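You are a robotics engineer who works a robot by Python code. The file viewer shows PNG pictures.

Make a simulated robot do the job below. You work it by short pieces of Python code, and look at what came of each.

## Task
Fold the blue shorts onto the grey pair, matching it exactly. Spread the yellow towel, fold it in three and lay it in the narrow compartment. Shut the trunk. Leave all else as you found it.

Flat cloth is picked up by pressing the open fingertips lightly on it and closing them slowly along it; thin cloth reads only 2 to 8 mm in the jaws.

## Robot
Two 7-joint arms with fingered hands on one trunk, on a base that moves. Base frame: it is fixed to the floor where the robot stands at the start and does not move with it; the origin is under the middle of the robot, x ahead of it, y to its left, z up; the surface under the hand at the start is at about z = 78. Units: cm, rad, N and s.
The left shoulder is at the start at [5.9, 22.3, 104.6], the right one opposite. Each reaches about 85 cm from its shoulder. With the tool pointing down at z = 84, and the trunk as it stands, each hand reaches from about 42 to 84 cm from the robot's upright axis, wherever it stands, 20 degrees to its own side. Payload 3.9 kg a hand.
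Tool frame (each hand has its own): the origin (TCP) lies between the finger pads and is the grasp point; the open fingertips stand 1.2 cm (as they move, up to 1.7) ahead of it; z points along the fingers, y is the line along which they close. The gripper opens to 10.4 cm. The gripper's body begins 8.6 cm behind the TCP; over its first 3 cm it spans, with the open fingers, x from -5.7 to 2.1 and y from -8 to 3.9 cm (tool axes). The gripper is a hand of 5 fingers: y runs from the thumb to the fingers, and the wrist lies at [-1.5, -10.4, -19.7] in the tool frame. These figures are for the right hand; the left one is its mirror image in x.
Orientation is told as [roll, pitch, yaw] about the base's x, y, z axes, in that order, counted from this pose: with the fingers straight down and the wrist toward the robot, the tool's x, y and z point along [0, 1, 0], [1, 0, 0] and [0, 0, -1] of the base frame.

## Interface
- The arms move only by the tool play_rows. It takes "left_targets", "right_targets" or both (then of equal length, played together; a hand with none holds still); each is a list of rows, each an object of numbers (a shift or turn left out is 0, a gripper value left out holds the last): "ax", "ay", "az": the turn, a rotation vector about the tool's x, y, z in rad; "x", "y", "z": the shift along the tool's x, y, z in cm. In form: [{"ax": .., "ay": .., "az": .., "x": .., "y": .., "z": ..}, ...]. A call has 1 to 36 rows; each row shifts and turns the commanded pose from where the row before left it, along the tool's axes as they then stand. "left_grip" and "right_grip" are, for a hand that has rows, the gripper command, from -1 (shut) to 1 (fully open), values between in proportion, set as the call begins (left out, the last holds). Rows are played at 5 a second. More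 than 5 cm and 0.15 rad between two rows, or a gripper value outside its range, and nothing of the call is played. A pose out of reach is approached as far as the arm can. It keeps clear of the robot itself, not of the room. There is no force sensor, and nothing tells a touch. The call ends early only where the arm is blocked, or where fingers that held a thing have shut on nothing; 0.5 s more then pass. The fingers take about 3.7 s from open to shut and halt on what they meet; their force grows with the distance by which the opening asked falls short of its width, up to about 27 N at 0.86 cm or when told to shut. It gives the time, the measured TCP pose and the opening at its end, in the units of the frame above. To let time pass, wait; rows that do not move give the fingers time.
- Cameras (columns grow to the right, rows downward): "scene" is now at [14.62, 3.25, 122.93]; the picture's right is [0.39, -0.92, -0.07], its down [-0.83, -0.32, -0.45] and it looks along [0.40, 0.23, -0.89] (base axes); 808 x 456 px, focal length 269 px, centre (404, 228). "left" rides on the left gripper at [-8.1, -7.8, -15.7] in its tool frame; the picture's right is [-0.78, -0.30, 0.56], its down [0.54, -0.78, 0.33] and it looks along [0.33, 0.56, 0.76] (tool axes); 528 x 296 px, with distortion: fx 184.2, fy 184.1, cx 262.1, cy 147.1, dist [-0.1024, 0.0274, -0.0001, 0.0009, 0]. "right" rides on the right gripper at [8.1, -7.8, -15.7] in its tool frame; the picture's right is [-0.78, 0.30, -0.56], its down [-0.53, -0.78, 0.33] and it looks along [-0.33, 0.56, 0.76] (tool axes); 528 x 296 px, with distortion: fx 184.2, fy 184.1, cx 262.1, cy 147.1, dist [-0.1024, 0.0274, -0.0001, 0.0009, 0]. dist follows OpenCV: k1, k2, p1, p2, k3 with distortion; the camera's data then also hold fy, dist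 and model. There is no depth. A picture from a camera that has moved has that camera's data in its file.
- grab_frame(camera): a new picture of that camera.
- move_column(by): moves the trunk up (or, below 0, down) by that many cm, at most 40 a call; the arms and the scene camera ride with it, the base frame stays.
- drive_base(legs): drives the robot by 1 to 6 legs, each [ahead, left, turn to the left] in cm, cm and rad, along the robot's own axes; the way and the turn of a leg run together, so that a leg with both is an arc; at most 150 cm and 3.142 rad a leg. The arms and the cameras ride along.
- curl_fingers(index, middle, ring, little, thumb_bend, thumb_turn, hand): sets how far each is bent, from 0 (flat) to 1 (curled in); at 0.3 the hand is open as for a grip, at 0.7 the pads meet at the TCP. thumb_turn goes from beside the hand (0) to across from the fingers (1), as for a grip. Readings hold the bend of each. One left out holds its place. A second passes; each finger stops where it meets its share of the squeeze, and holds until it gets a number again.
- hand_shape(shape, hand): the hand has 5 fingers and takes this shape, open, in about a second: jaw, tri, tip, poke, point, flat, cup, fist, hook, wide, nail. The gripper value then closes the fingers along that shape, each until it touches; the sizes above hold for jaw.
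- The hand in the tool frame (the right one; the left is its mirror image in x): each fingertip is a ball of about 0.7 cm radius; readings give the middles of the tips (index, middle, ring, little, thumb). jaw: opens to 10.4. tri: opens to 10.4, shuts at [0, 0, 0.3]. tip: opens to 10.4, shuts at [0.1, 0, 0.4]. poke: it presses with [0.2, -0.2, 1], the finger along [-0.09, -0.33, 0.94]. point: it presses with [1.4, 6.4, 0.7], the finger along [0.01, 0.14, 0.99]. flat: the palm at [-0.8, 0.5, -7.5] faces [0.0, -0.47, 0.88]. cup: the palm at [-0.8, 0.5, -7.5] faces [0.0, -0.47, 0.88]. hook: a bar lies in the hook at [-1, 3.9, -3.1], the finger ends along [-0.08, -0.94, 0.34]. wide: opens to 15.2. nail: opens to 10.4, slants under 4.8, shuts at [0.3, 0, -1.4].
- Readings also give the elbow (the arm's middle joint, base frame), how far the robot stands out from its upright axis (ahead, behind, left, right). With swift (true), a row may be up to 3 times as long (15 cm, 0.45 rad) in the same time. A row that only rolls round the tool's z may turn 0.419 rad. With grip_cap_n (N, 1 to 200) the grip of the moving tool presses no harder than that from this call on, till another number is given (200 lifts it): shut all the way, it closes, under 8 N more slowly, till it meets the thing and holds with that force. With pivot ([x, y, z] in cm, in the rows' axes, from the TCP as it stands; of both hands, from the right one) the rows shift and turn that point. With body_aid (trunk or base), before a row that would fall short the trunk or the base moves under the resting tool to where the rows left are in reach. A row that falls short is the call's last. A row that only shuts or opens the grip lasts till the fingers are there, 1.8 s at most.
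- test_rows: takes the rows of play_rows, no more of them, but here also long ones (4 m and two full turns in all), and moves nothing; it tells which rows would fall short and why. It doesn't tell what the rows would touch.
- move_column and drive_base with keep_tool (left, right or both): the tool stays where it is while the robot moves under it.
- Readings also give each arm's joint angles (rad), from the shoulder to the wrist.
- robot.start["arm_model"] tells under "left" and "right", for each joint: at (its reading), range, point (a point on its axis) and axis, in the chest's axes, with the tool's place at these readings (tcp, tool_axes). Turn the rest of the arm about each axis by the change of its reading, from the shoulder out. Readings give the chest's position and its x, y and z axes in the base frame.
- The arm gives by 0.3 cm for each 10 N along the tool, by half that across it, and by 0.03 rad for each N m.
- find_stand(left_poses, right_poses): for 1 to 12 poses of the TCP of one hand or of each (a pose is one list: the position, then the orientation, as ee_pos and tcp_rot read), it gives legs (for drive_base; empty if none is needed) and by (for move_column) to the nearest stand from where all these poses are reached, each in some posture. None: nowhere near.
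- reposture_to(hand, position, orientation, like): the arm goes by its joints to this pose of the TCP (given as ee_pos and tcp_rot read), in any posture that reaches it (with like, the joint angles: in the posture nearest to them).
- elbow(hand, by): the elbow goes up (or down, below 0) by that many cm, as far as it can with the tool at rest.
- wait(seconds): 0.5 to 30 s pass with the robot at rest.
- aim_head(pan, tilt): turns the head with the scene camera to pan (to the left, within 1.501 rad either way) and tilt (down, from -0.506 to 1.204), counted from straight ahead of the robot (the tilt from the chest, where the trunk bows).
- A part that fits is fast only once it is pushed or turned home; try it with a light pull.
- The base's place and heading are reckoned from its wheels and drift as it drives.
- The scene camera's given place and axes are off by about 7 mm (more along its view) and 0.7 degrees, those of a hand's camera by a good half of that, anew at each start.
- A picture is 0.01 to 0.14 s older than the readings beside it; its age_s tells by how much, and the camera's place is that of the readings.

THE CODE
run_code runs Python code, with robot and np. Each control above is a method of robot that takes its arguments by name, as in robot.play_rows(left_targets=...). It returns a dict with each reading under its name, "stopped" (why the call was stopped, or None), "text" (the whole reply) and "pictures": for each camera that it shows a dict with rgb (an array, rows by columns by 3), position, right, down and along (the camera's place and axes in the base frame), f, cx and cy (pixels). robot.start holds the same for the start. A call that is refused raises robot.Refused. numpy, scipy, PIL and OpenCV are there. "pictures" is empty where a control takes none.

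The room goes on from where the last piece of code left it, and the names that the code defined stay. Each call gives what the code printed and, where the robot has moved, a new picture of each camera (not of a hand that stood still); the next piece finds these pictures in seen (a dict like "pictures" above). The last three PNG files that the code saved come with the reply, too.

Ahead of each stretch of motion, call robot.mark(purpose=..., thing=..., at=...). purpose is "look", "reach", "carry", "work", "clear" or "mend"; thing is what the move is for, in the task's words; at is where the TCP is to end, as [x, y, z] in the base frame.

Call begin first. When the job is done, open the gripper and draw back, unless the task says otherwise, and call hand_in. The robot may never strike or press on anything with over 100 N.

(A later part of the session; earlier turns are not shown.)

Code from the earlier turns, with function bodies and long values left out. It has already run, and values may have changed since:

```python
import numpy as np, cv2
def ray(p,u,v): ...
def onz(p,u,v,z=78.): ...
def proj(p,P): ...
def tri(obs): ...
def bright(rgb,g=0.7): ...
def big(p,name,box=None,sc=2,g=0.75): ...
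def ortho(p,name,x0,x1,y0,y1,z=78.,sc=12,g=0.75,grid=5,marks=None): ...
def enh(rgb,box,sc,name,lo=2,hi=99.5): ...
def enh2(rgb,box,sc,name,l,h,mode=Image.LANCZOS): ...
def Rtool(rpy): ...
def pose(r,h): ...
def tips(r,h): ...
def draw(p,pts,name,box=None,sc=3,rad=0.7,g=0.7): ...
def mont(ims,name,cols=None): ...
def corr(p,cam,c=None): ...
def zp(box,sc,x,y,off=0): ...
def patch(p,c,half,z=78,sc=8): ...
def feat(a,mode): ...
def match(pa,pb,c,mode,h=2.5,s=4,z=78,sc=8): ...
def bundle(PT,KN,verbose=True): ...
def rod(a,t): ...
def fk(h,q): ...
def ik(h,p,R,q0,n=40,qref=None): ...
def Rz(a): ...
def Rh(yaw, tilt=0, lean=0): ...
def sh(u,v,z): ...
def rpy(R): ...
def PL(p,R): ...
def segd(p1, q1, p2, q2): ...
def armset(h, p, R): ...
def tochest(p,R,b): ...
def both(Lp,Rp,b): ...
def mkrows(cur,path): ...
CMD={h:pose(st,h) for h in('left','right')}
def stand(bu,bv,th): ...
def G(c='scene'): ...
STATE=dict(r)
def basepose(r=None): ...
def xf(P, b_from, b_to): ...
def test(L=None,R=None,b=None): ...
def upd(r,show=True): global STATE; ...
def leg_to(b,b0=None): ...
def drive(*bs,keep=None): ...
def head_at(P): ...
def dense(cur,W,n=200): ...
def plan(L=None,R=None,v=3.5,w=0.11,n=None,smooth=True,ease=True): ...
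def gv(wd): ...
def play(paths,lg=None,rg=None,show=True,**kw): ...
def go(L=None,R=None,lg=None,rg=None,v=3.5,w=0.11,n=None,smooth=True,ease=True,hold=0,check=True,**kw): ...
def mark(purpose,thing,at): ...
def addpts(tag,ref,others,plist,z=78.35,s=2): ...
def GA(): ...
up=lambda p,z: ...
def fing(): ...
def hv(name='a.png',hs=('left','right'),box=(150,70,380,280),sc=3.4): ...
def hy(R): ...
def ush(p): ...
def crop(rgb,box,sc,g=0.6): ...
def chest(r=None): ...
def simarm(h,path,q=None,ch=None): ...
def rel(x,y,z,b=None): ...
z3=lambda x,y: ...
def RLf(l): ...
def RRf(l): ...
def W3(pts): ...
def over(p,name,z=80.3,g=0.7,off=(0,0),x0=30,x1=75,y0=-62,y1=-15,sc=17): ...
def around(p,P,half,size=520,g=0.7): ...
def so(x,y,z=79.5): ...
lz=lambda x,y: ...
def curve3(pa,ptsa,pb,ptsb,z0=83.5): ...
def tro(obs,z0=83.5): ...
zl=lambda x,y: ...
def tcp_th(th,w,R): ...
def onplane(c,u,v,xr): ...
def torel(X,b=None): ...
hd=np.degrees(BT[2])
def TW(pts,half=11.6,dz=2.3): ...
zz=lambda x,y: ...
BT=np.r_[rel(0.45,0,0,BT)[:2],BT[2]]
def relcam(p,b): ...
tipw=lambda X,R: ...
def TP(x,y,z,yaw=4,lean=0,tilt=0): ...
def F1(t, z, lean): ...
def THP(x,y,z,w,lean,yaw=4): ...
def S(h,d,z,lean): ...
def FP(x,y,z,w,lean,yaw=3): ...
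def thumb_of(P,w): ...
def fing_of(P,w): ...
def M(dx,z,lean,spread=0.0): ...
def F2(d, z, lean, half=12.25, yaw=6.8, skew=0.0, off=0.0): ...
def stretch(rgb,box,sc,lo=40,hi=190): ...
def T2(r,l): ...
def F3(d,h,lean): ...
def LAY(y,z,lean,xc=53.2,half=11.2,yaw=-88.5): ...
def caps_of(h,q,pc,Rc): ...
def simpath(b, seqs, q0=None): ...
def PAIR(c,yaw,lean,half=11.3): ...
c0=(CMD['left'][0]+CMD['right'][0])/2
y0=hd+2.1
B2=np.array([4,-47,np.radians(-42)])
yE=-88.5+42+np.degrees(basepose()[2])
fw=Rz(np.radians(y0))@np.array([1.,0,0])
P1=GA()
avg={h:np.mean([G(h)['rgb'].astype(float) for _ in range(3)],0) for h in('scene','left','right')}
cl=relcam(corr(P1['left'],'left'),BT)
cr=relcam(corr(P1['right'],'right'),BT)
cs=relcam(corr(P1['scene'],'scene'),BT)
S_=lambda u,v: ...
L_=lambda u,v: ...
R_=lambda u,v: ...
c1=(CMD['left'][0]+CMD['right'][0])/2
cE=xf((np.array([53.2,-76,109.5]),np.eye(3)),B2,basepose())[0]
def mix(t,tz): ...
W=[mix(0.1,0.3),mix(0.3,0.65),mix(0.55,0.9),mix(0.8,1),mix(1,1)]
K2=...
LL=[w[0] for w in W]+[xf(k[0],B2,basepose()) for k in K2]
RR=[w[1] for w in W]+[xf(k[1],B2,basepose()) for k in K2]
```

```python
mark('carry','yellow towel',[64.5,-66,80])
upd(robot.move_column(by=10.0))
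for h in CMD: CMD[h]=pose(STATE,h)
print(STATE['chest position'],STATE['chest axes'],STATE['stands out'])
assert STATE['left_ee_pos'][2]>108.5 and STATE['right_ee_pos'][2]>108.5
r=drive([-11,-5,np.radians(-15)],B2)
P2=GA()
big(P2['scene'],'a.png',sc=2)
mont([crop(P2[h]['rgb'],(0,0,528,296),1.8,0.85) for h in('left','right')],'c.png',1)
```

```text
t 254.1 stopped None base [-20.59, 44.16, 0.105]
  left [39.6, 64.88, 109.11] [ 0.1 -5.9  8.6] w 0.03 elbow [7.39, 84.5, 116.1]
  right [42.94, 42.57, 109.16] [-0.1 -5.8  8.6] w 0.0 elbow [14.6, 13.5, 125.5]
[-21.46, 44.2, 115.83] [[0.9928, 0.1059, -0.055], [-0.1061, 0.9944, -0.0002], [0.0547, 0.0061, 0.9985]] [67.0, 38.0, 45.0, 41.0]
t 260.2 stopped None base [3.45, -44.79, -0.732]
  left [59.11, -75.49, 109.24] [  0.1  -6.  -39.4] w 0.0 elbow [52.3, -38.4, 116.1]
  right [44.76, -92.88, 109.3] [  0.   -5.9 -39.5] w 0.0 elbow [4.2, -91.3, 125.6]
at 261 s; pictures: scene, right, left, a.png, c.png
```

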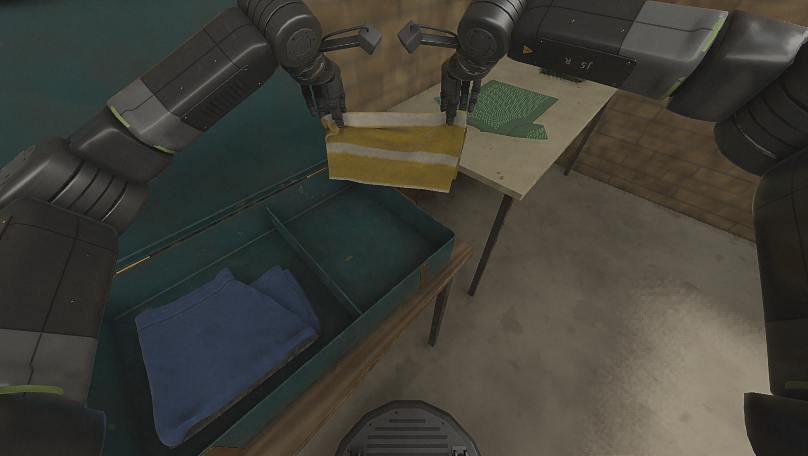

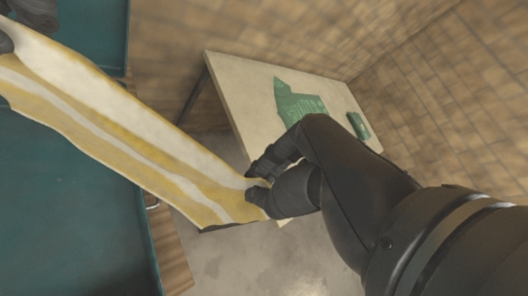

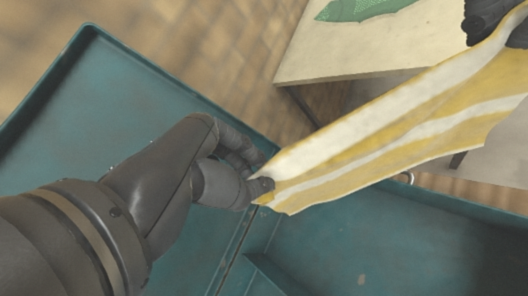

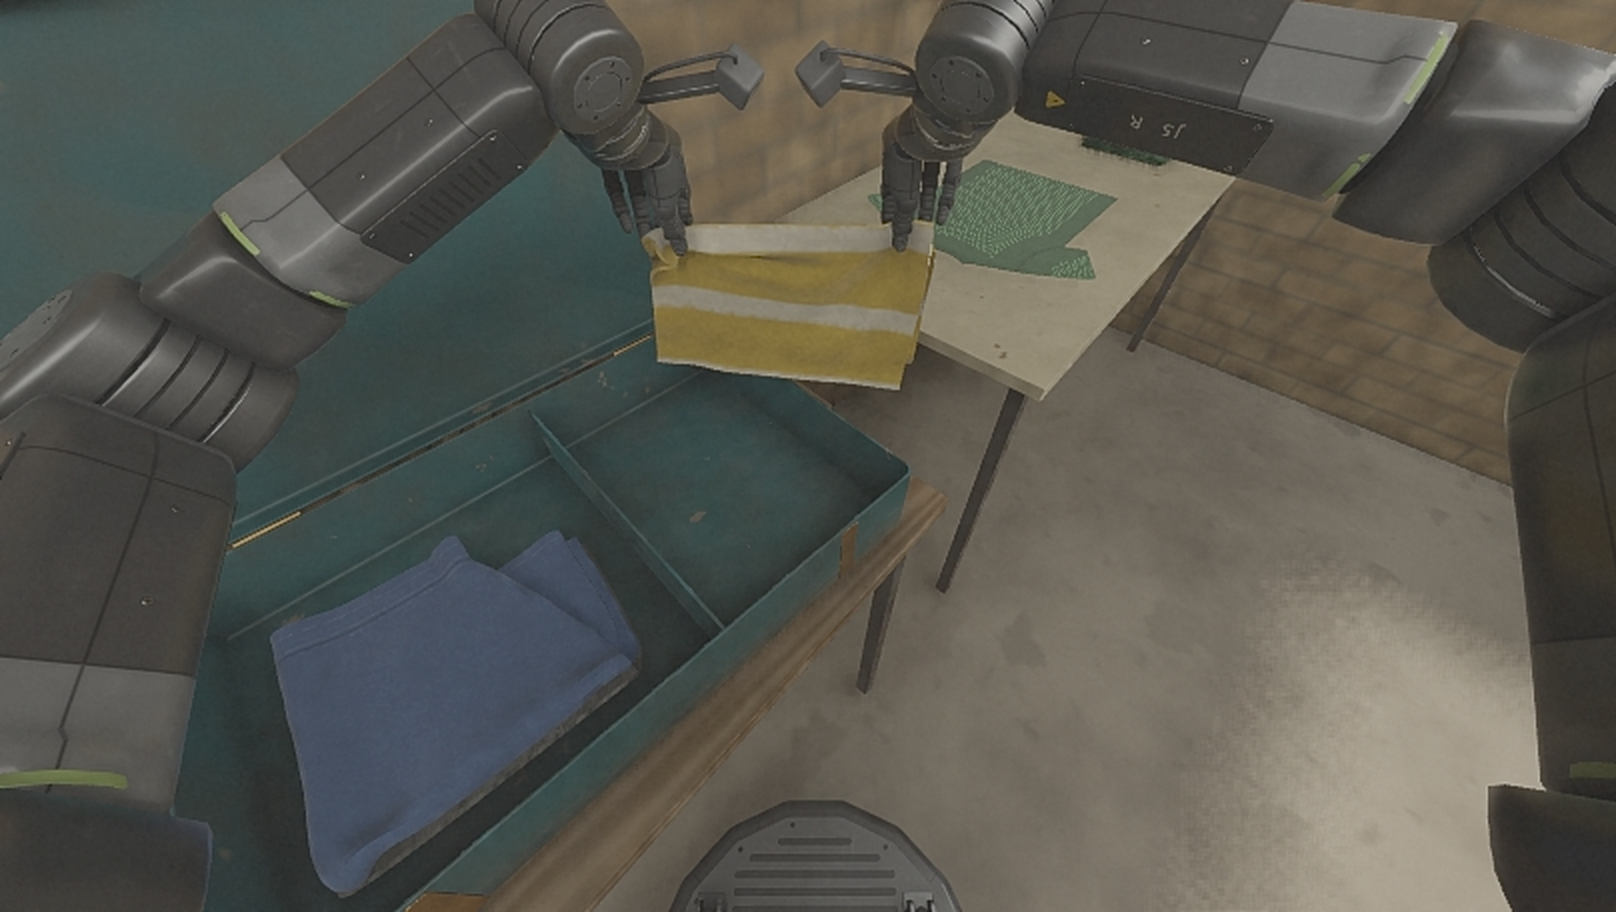

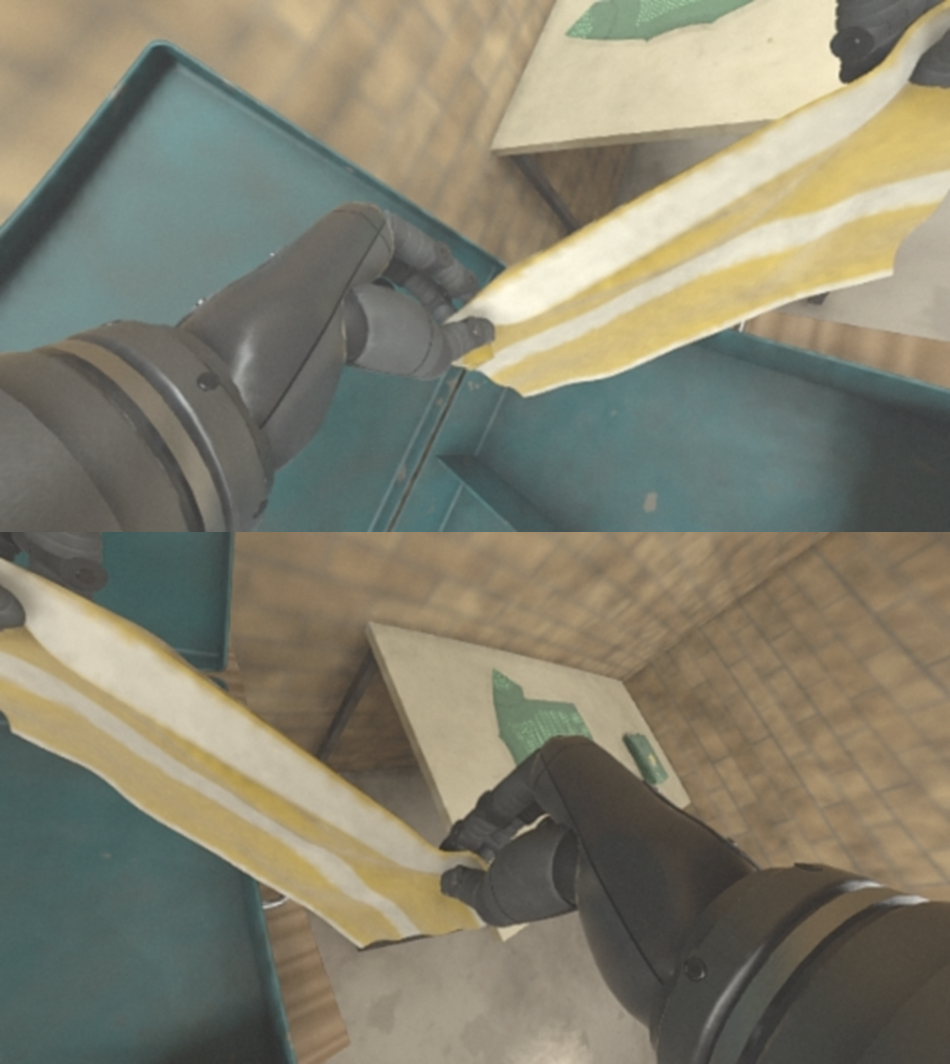

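```python
C2={h:corr(P2[h],h) for h in P2}
ims=[ortho(C2[h],None,26,80,-92,-50,z=88.6,sc=16,g=0.6,grid=2) for h in('scene','left','right')]
mont(ims,'b.png',3)
ims=[ortho(C2[h],None,26,80,-92,-50,z=78.3,sc=16,g=0.6,grid=2) for h in('scene','left','right')]
mont(ims,'c.png',3)
for h in C2: print(h,C2[h]['position'])
```

```text
scene [ 11.47 -51.08 136.14]
left [ 46.08 -75.93 124.21]
right [ 42.6  -80.94 124.39]
at 261 s; pictures: none, as the robot has not moved
```

```python
import os
print(os.getcwd(),[(f,os.path.getsize(f)) for f in ('a.png','b.png','c.png')])
ims=[ortho(C2[h],None,26,80,-92,-50,z=88.6,sc=13,g=0.6,grid=2) for h in('scene','left','right')]
mont(ims,'d.png',3)
ims=[ortho(C2[h],None,26,80,-92,-50,z=78.3,sc=13,g=0.6,grid=2) for h in('scene','left','right')]
mont(ims,'e.png',3)
```

```text
/workdir/runs/start0 [('a.png', 1286803), ('b.png', 926629), ('c.png', 891952)]
at 261 s; pictures: d.png, e.png
```

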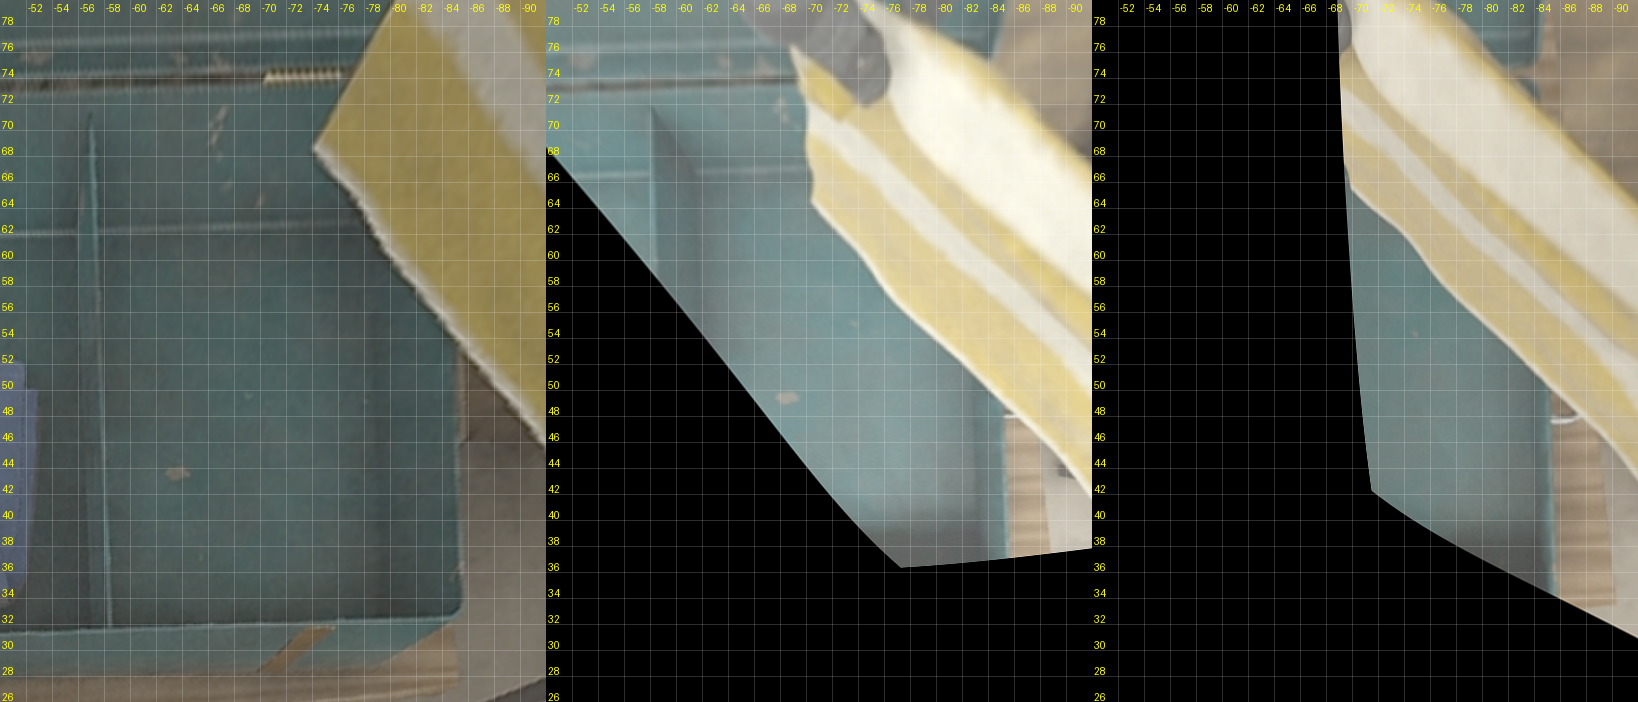

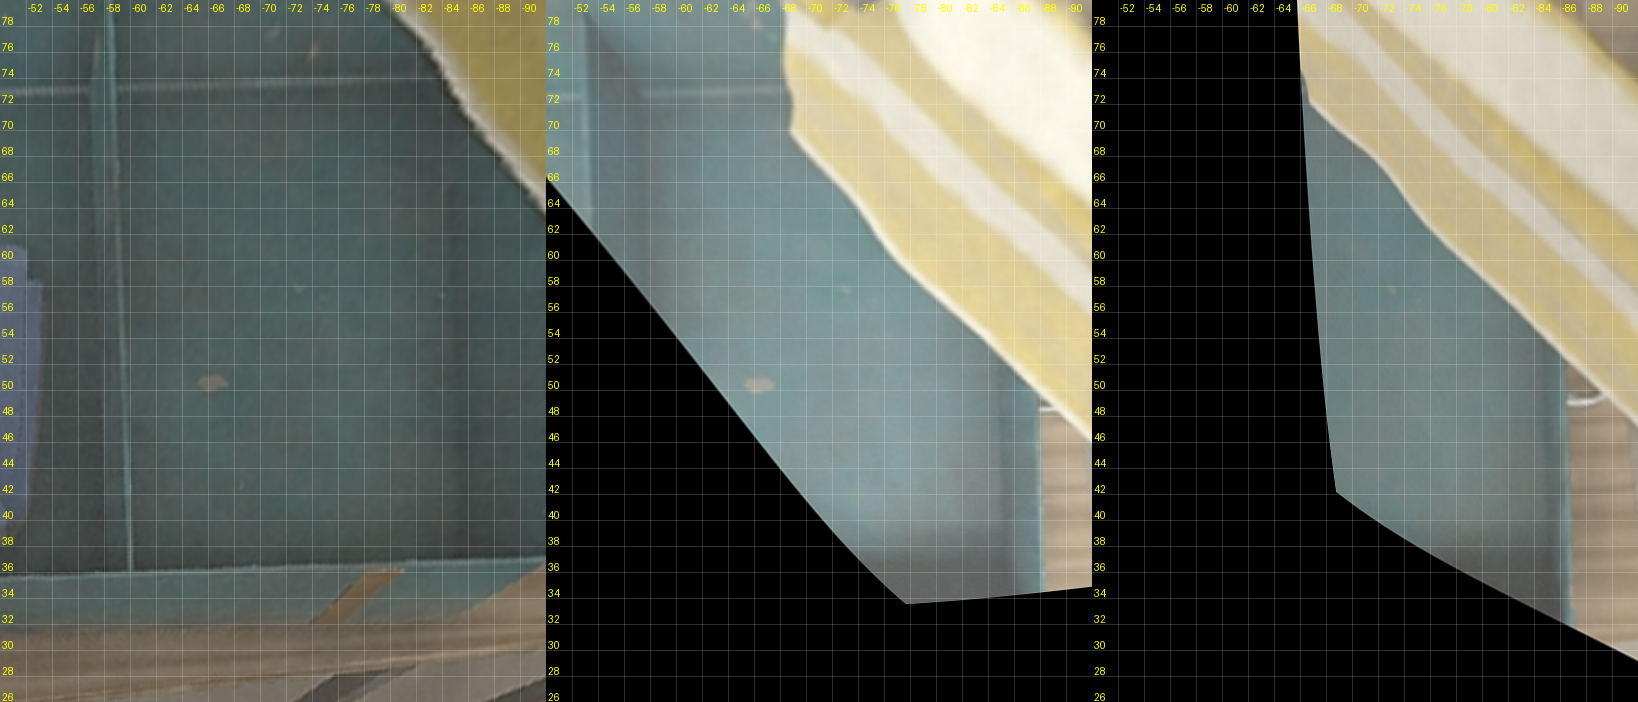

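```python
c1=(CMD['left'][0]+CMD['right'][0])/2; y1=-39.45
XC=52.85
cE=np.array([XC+0.25,-80.0,109.2]); yE=-88.4
def mix(t): return PAIR(c1*(1-t)+cE*t,y1*(1-t)+yE*t,-6-2*t)
def CP(y,z,lean,yaw=-88.4): return PAIR([XC+(-71.2-y)*0.028,y,z],yaw,lean)
W=[mix(0.25),mix(0.5),mix(0.75),mix(1.0),CP(-80.6,105,-13),CP(-82.3,98.8,-20,-87.5)]
K2=[CP(-83.3,96.3,-20,-87),CP(-80,94.5,-20),CP(-75,89.8,-14),CP(-70,84.8,-3),CP(-65.8,80.4,8)]
print(test([w[0] for w in W+K2],[w[1] for w in W+K2]))
for i,h in enumerate(('left','right')):
    P=plan(**{'L' if h=='left' else 'R':[w[i] for w in W+K2]},v=2.5,w=0.08)[h]
    o=simarm(h,P)
    for k in range(0,len(o),5): print(h,P[k][0].round(0),o[k][0].round(2),o[k][1].round(1),round(o[k][2],3))
    print(h,o[-1][0].round(2),o[-1][1].round(1),round(max(x[2] for x in o),3))
```

```text
every row is in reach
left [ 59. -76. 109.] [ 1.6   0.53 -1.16  1.5   0.92 -1.51  0.87] [ 52.3 -38.4 116. ] 0.0
left [ 62. -77. 109.] [ 1.58  0.55 -1.09  1.31  1.14 -1.28  0.35] [ 52.5 -37.8 115.3] 0.0
left [ 64. -79. 109.] [ 1.59  0.43 -1.    0.94  1.43 -1.24 -0.31] [ 51.4 -41.4 115.8] 0.0
left [ 64. -82. 100.] [ 1.32  0.47 -0.93  1.03  1.48 -0.93 -0.49] [ 51.1 -39.3 107.9] 0.0
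left [ 64. -76.  91.] [ 1.14  0.6  -0.94  1.17  1.5  -0.88 -0.54] [ 51.  -34.  103.9] 0.0
left [ 64. -67.  82.] [ 1.1   0.69 -1.06  1.2   1.4  -1.03 -0.47] [ 51.  -31.2 103.4] 0.0
left [ 1.1   0.69 -1.09  1.18  1.38 -1.07 -0.46] [ 51.  -31.2 103.3] 0.0
right [ 45. -93. 109.] [ 1.96  0.43 -1.71  1.43 -1.91  1.22 -2.07] [  4.5 -91.3 125.6] 0.0
right [ 42. -87. 109.] [ 2.03  0.3  -1.75  1.54 -1.95  1.53 -1.56] [  7.3 -88.8 127.8] 0.0
right [ 42. -81. 109.] [ 2.04  0.06 -1.74  1.44 -1.84  1.86 -1.15] [ 13.1 -83.4 128.7] 0.0
right [ 42. -83.  99.] [ 1.9  -0.02 -1.95  1.49 -2.02  1.85 -0.92] [ 16.  -82.5 123.9] 0.0
right [ 42. -77.  91.] [ 1.74 -0.14 -1.97  1.46 -2.03  1.85 -0.76] [ 18.8 -80.  118.7] 0.0
right [ 41. -68.  82.] [ 1.55 -0.17 -1.91  1.4  -1.98  1.69 -0.7 ] [ 19.4 -78.9 112.5] 0.0
right [ 1.5  -0.17 -1.9   1.38 -1.98  1.63 -0.7 ] [ 19.3 -78.8 111. ] 0.0
at 263 s; pictures: scene
```

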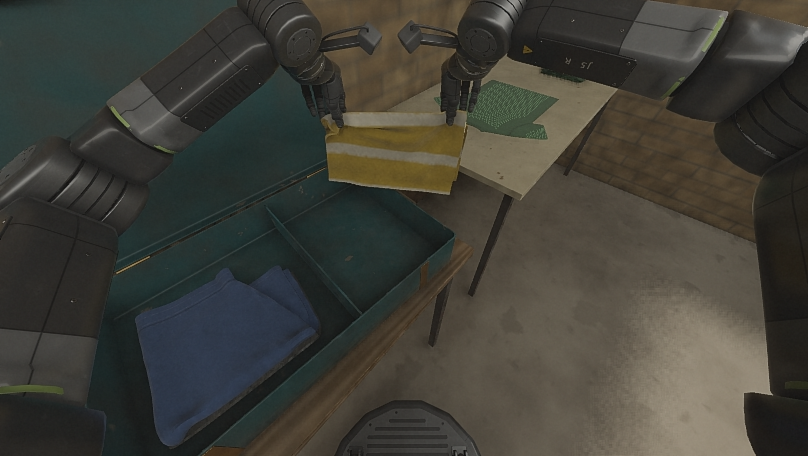

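```python
mark('carry','yellow towel',K2[-1][0][0])
go(L=[w[0] for w in W],R=[w[1] for w in W],v=2.0,w=0.085,hold=1)
P2=GA();C2={h:corr(P2[h],h) for h in P2}
big(P2['scene'],'a.png',box=(230,90,520,330),sc=4,g=0.65)
mont([crop(P2[h]['rgb'],(150,0,528,296) if h=='left' else (0,0,378,296),2.3,0.75) for h in('left','right')],'c.png',2)
for h in C2: print(h,C2[h]['position'])
```

```text
t 267.1 stopped None base [3.45, -44.79, -0.732]
  left [64.45, -81.84, 98.82] [ -0.1 -20.  -87.2] w 0.0 elbow [51.0, -39.1, 107.3]
  right [41.98, -82.79, 98.78] [  0.  -19.8 -87.7] w 0.0 elbow [16.0, -82.1, 124.6]
   left joints allow a turn about the tool's z of [0.524, -2.269]
   right joints allow a turn about the tool's z of [1.571, -1.745]
   err left [-0.   -0.03  0.02] [-0.   0.1  0.3]
   err right [ 0.11  0.   -0.02] [ 0.2  0.  -0.2]
scene [ 11.57 -51.02 136.18]
left [ 55.3  -69.09 110.97]
right [ 49.24 -69.84 111.23]
at 267 s; pictures: scene, right, left, a.png, c.png
```

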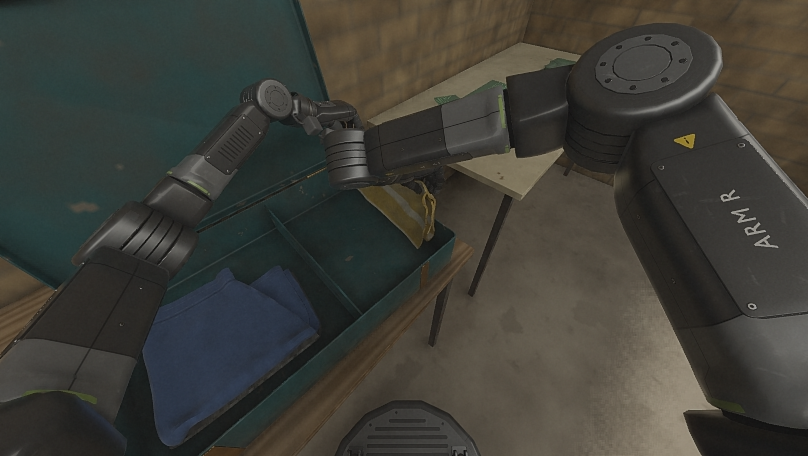

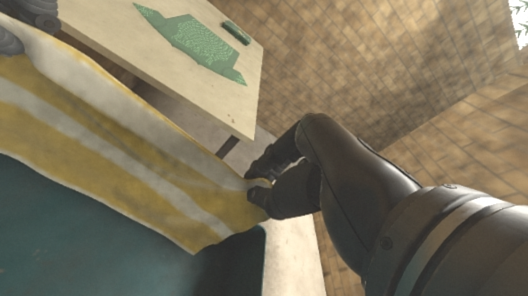

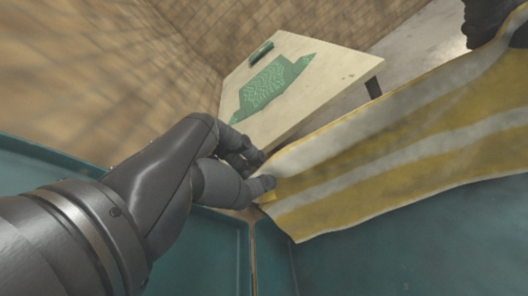

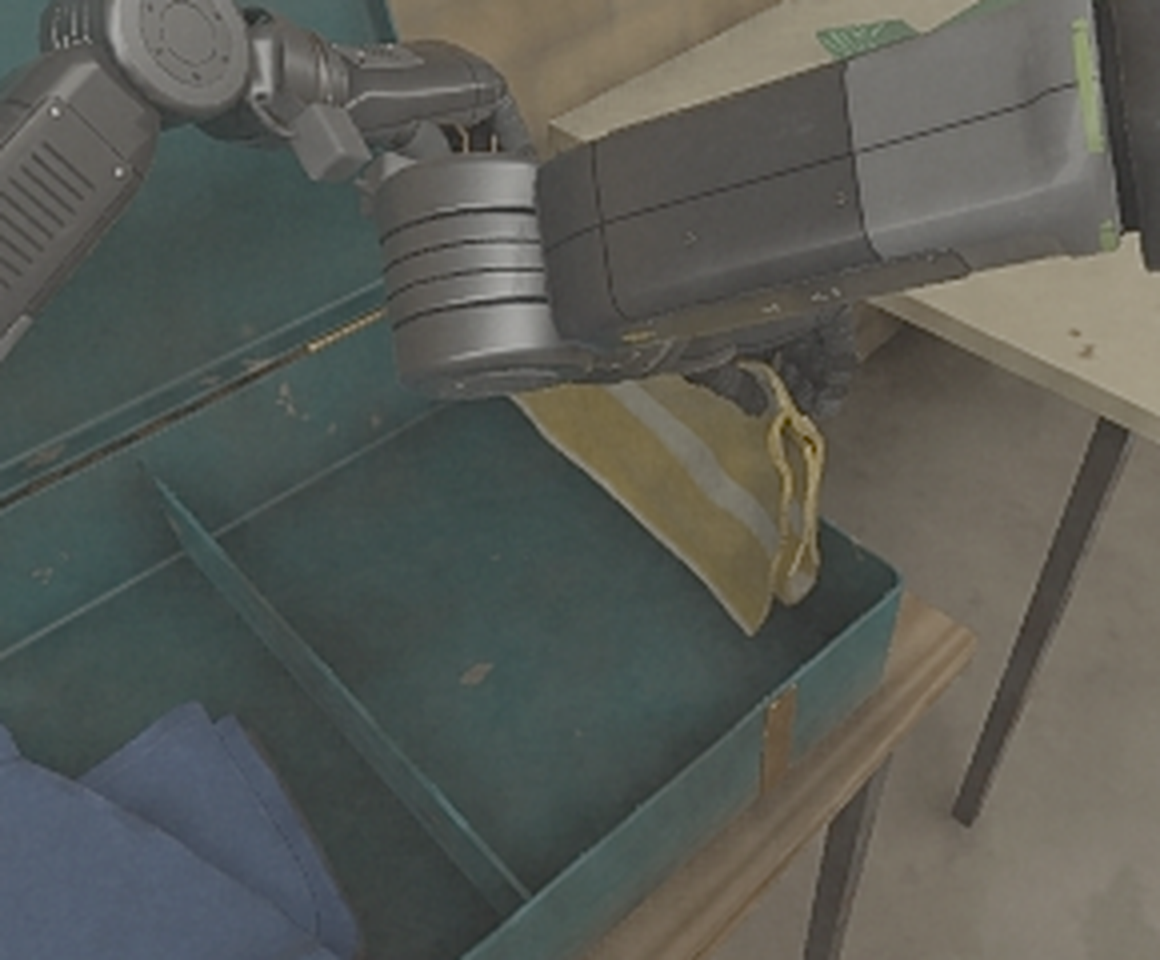

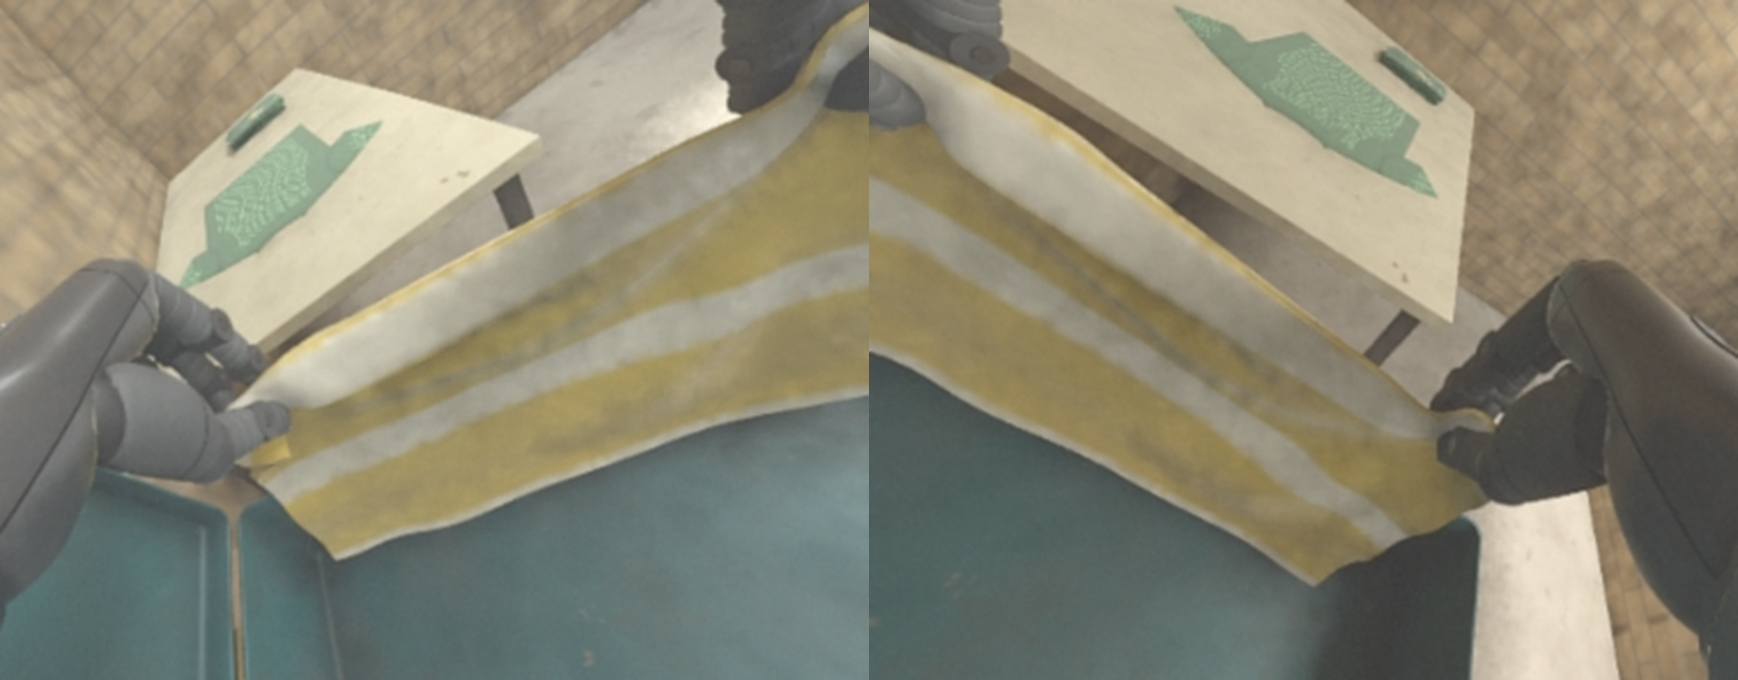

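```python
a=np.mean([G('scene')['rgb'].astype(float) for _ in range(5)],0)
stretch(a,(395,170,455,255),12,15,130).save('d.png')
S_=lambda u,v:(C2['scene'],230+u/4-.5,90+v/4-.5); L_=lambda u,v:(C2['left'],150+u/2.3-.5,v/2.3-.5); R_=lambda u,v:(C2['right'],(u-869)/2.3-.5,v/2.3-.5)
X,e=tri([S_(752,635),R_(1315,586)]);print('C near corner',X.round(1),e)
def onx(o,x):
    p,u,v=o;d=ray(p,u,v);q=np.array(p['position']);return (q+d*(x-q[0])/d[0]).round(1)
print('loop bottom',onx(S_(790,604),38.6),onx(S_(790,604),39.2),'loop outer',onx(S_(818,570),38.6))
print('A top',onx(S_(788,420),38.4),onx(S_(810,440),38.4),'apex',onx(S_(742,365),38.2))
print('C far corner',onx(L_(336,560),68.6),onx(L_(336,560),69.2))
```

```text
C near corner [ 39.8 -80.6  80.4] [array([ 0.2, -0.1]), array([-0.2,  0.3])]
loop bottom [ 38.6 -82.5  83.1] [ 39.2 -83.2  82. ] loop outer [ 38.6 -84.9  84.6]
A top [ 38.4 -80.8  99.7] [ 38.4 -82.6  97.2] apex [ 38.2 -77.3 105.3]
C far corner [ 68.6 -80.   85.3] [ 69.2 -80.5  84.1]
at 267 s; pictures: d.png
```

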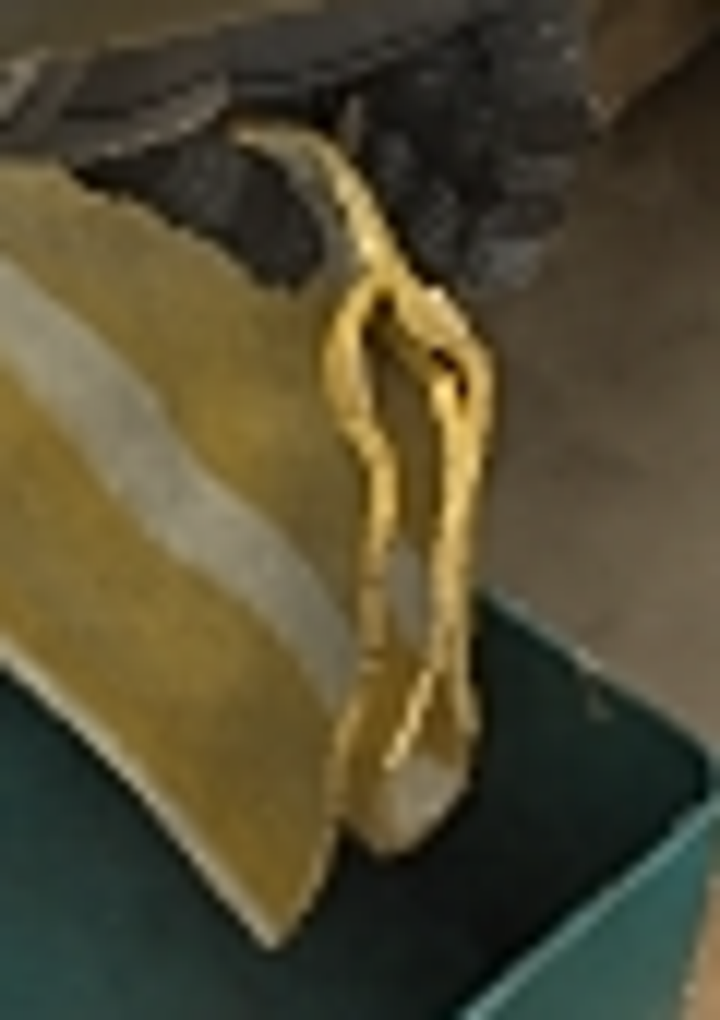

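```python
W=[CP(-83.1,96.7,-21,-87.3),CP(-80.2,95.1,-21,-88),CP(-76,91.9,-17),CP(-71.2,87.3,-7),CP(-66.8,82.8,5)]
go(L=[w[0] for w in W],R=[w[1] for w in W],v=1.4,w=0.06,hold=1)
P2=GA();C2={h:corr(P2[h],h) for h in P2}
big(P2['scene'],'a.png',box=(230,110,520,350),sc=4,g=0.65)
mont([crop(P2[h]['rgb'],(150,0,528,296) if h=='left' else (0,0,378,296),2.3,0.75) for h in('left','right')],'c.png',2)
ims=[ortho(C2[h],None,28,78,-90,-52,z=79.6,sc=14,g=0.65,grid=2) for h in('scene','left','right')]
mont(ims,'b.png',3)
```

```text
t 271.7 stopped None base [3.45, -44.79, -0.732]
  left [64.0, -66.47, 82.9] [ -0.2   4.9 -88.2] w 0.0 elbow [51.0, -30.8, 103.6]
  right [41.54, -67.12, 82.71] [  0.    4.8 -88.3] w 0.0 elbow [18.2, -79.4, 108.6]
   left joints allow a turn about the tool's z of [0.873, -2.443]
   right joints allow a turn about the tool's z of [1.222, -1.92]
   err left [-0.02  0.01  0.1 ] [-0.1  0.2  0.2]
   err right [ 0.11 -0.   -0.09] [-0.2 -0.   0.1]
at 272 s; pictures: scene, right, left, a.png, c.png, b.png
```

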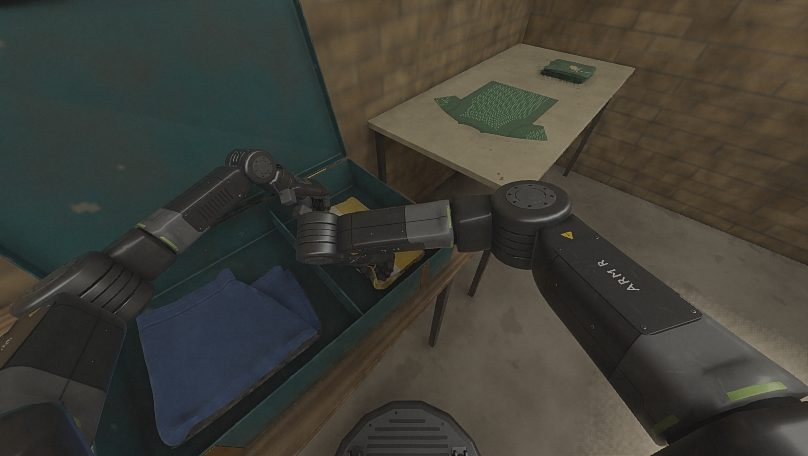

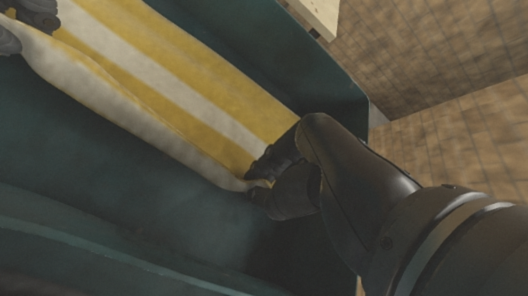

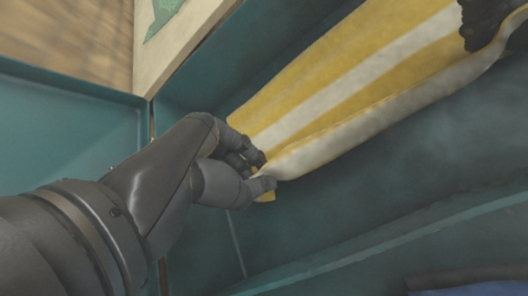

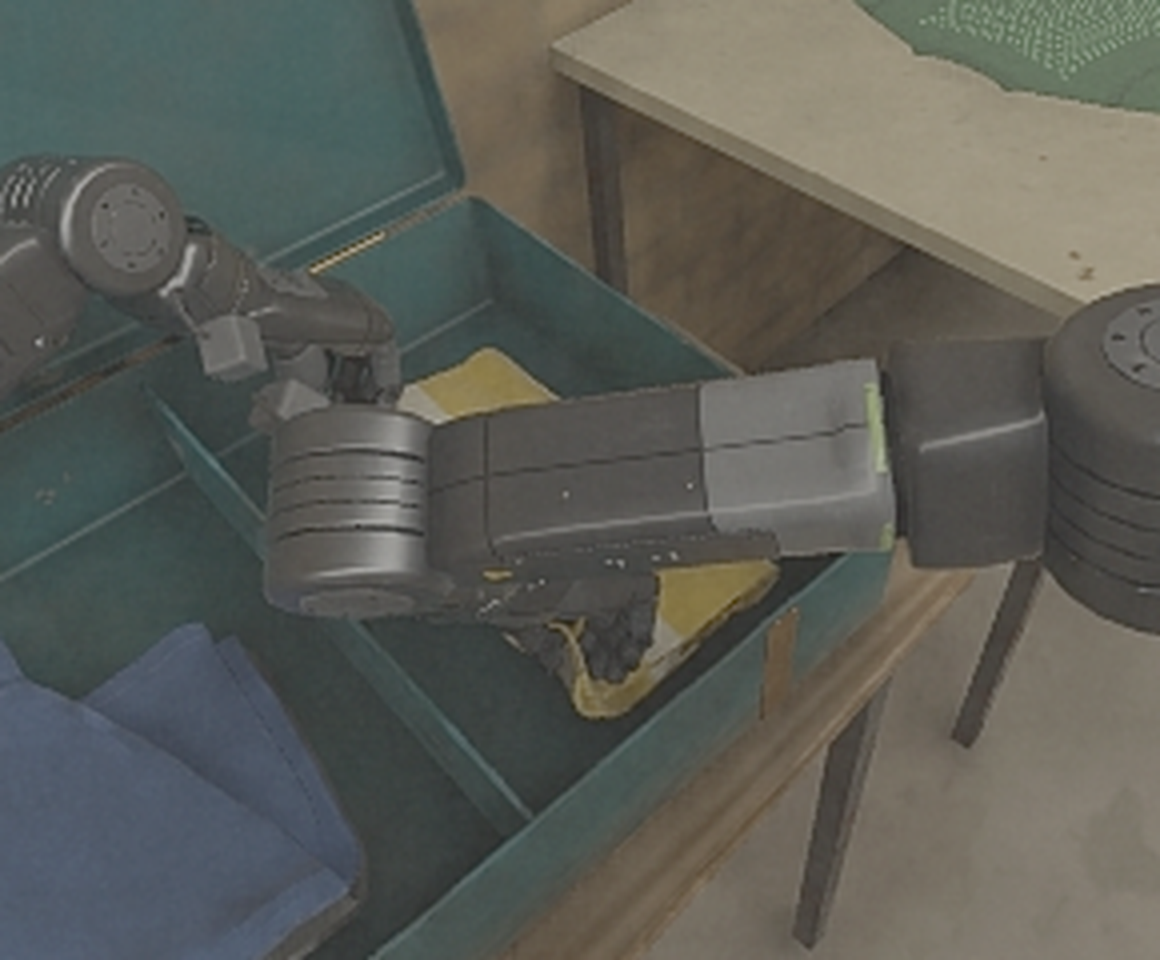

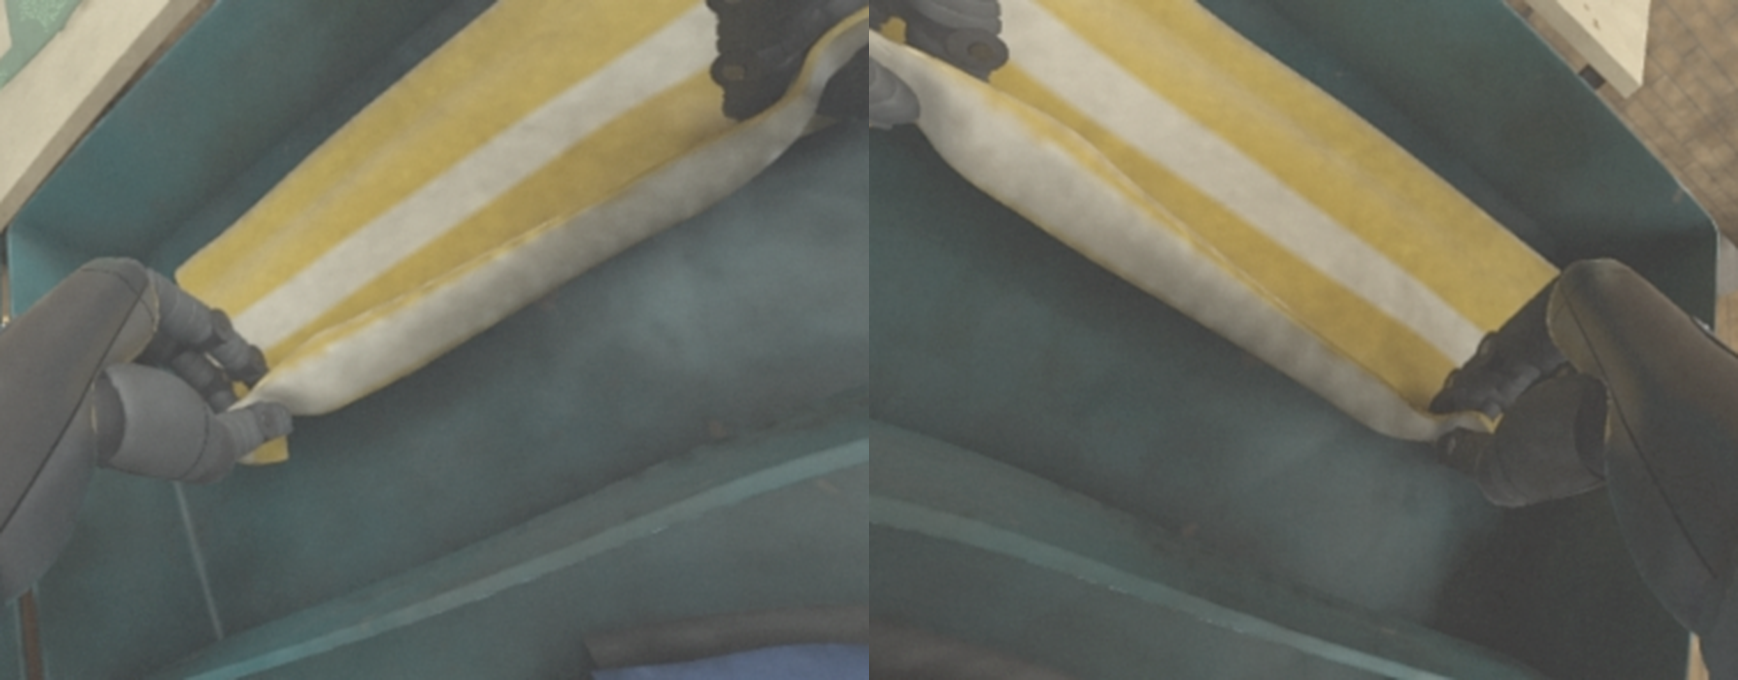

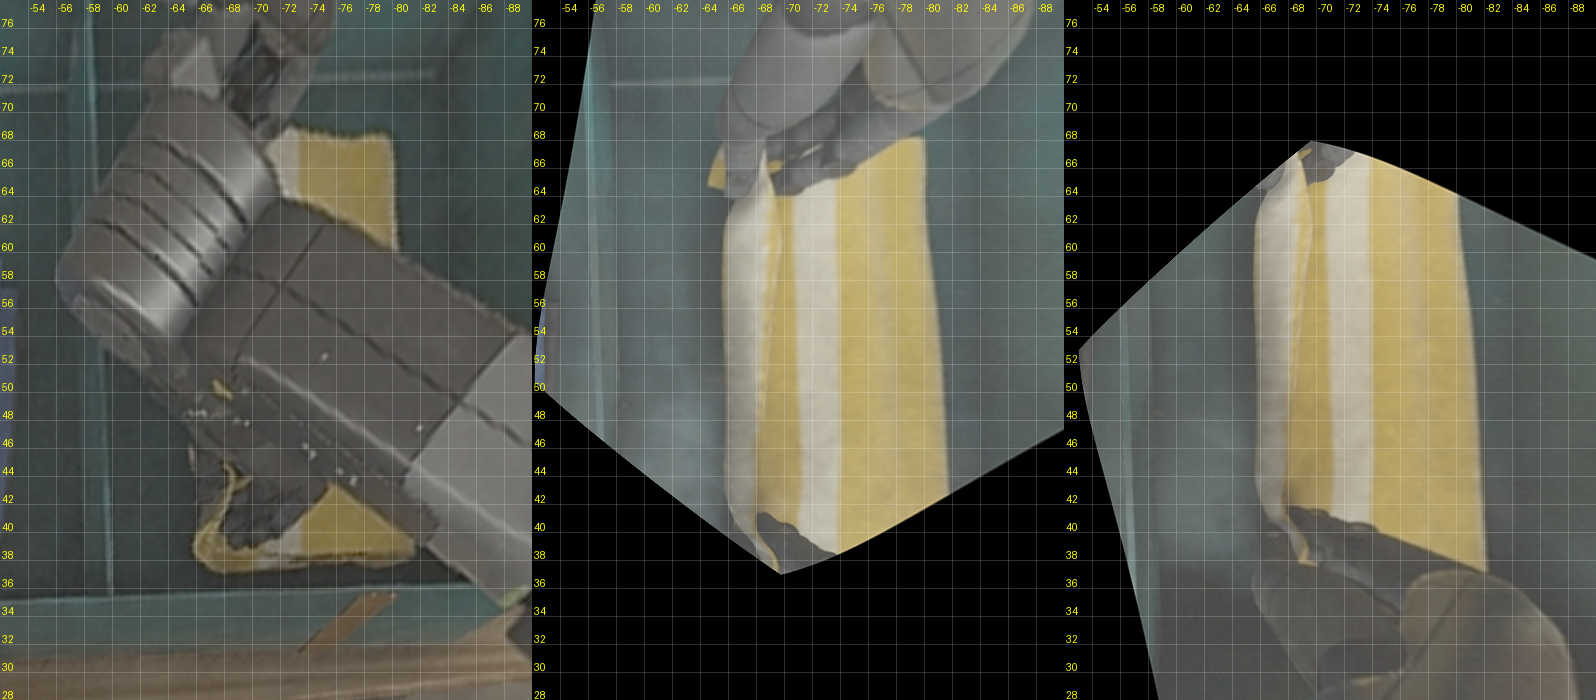

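```python
W=[CP(-65.6,81.7,8),CP(-65.0,80.9,10)]
go(L=[w[0] for w in W],R=[w[1] for w in W],n=4,ease=False,hold=1)
w=CP(-65.1,81.6,10)
mark('clear','yellow towel',up(w[0][0],12))
go(L=[w[0]],R=[w[1]],lg=3.4,rg=3.4,n=6,ease=False,hold=1)
for h in CMD: print(h,tips(STATE,h).round(2))
P2=GA();C2={h:corr(P2[h],h) for h in P2}
big(P2['scene'],'a.png',box=(230,110,520,350),sc=4,g=0.65)
mont([crop(P2[h]['rgb'],(150,0,528,296) if h=='left' else (0,0,378,296),2.3,0.75) for h in('left','right')],'c.png',2)
ims=[ortho(C2[h],None,28,78,-90,-52,z=79.6,sc=14,g=0.65,grid=2) for h in('scene','left','right')]
mont(ims,'b.png',3)
```

```text
t 273.0 stopped None base [3.45, -44.79, -0.732]
  left [63.95, -64.71, 81.1] [ -0.1   9.9 -88.3] w 0.01 elbow [51.2, -30.9, 103.8]
  right [41.44, -65.34, 81.01] [ -0.1   9.8 -88.4] w 0.0 elbow [18.0, -79.3, 107.2]
   left joints allow a turn about the tool's z of [0.873, -2.443]
   right joints allow a turn about the tool's z of [1.222, -1.92]
   err left [-0.02 -0.03  0.2 ] [-0.1  0.1  0.1]
   err right [ 0.06 -0.02  0.11] [-0.2  0.1  0. ]
t 274.8 stopped None base [3.45, -44.79, -0.732]
  left [63.96, -64.8, 81.67] [ -0.1  10.1 -88.3] w 3.67 elbow [51.3, -31.0, 104.0]
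  right [41.46, -65.38, 81.62] [ -0.1  10.  -88.3] w 3.57 elbow [18.0, -79.4, 107.6]
   left joints allow a turn about the tool's z of [0.873, -2.443]
   right joints allow a turn about the tool's z of [1.222, -1.92]
   err left [-0.01 -0.02  0.07] [0.1 0.1 0.1]
   err right [0.08 0.04 0.02] [0.  0.1 0.1]
left [[ 63.47 -67.1   80.94]
 [ 65.06 -67.2   80.93]
 [ 66.78 -67.18  81.18]
 [ 68.36 -67.43  82.39]
 [ 63.85 -62.23  81.8 ]]
right [[ 42.02 -67.65  80.77]
 [ 40.36 -67.68  80.95]
 [ 38.8  -67.81  81.18]
 [ 37.24 -68.45  82.28]
 [ 41.28 -62.73  81.7 ]]
at 275 s; pictures: scene, right, left, a.png, c.png, b.png
```

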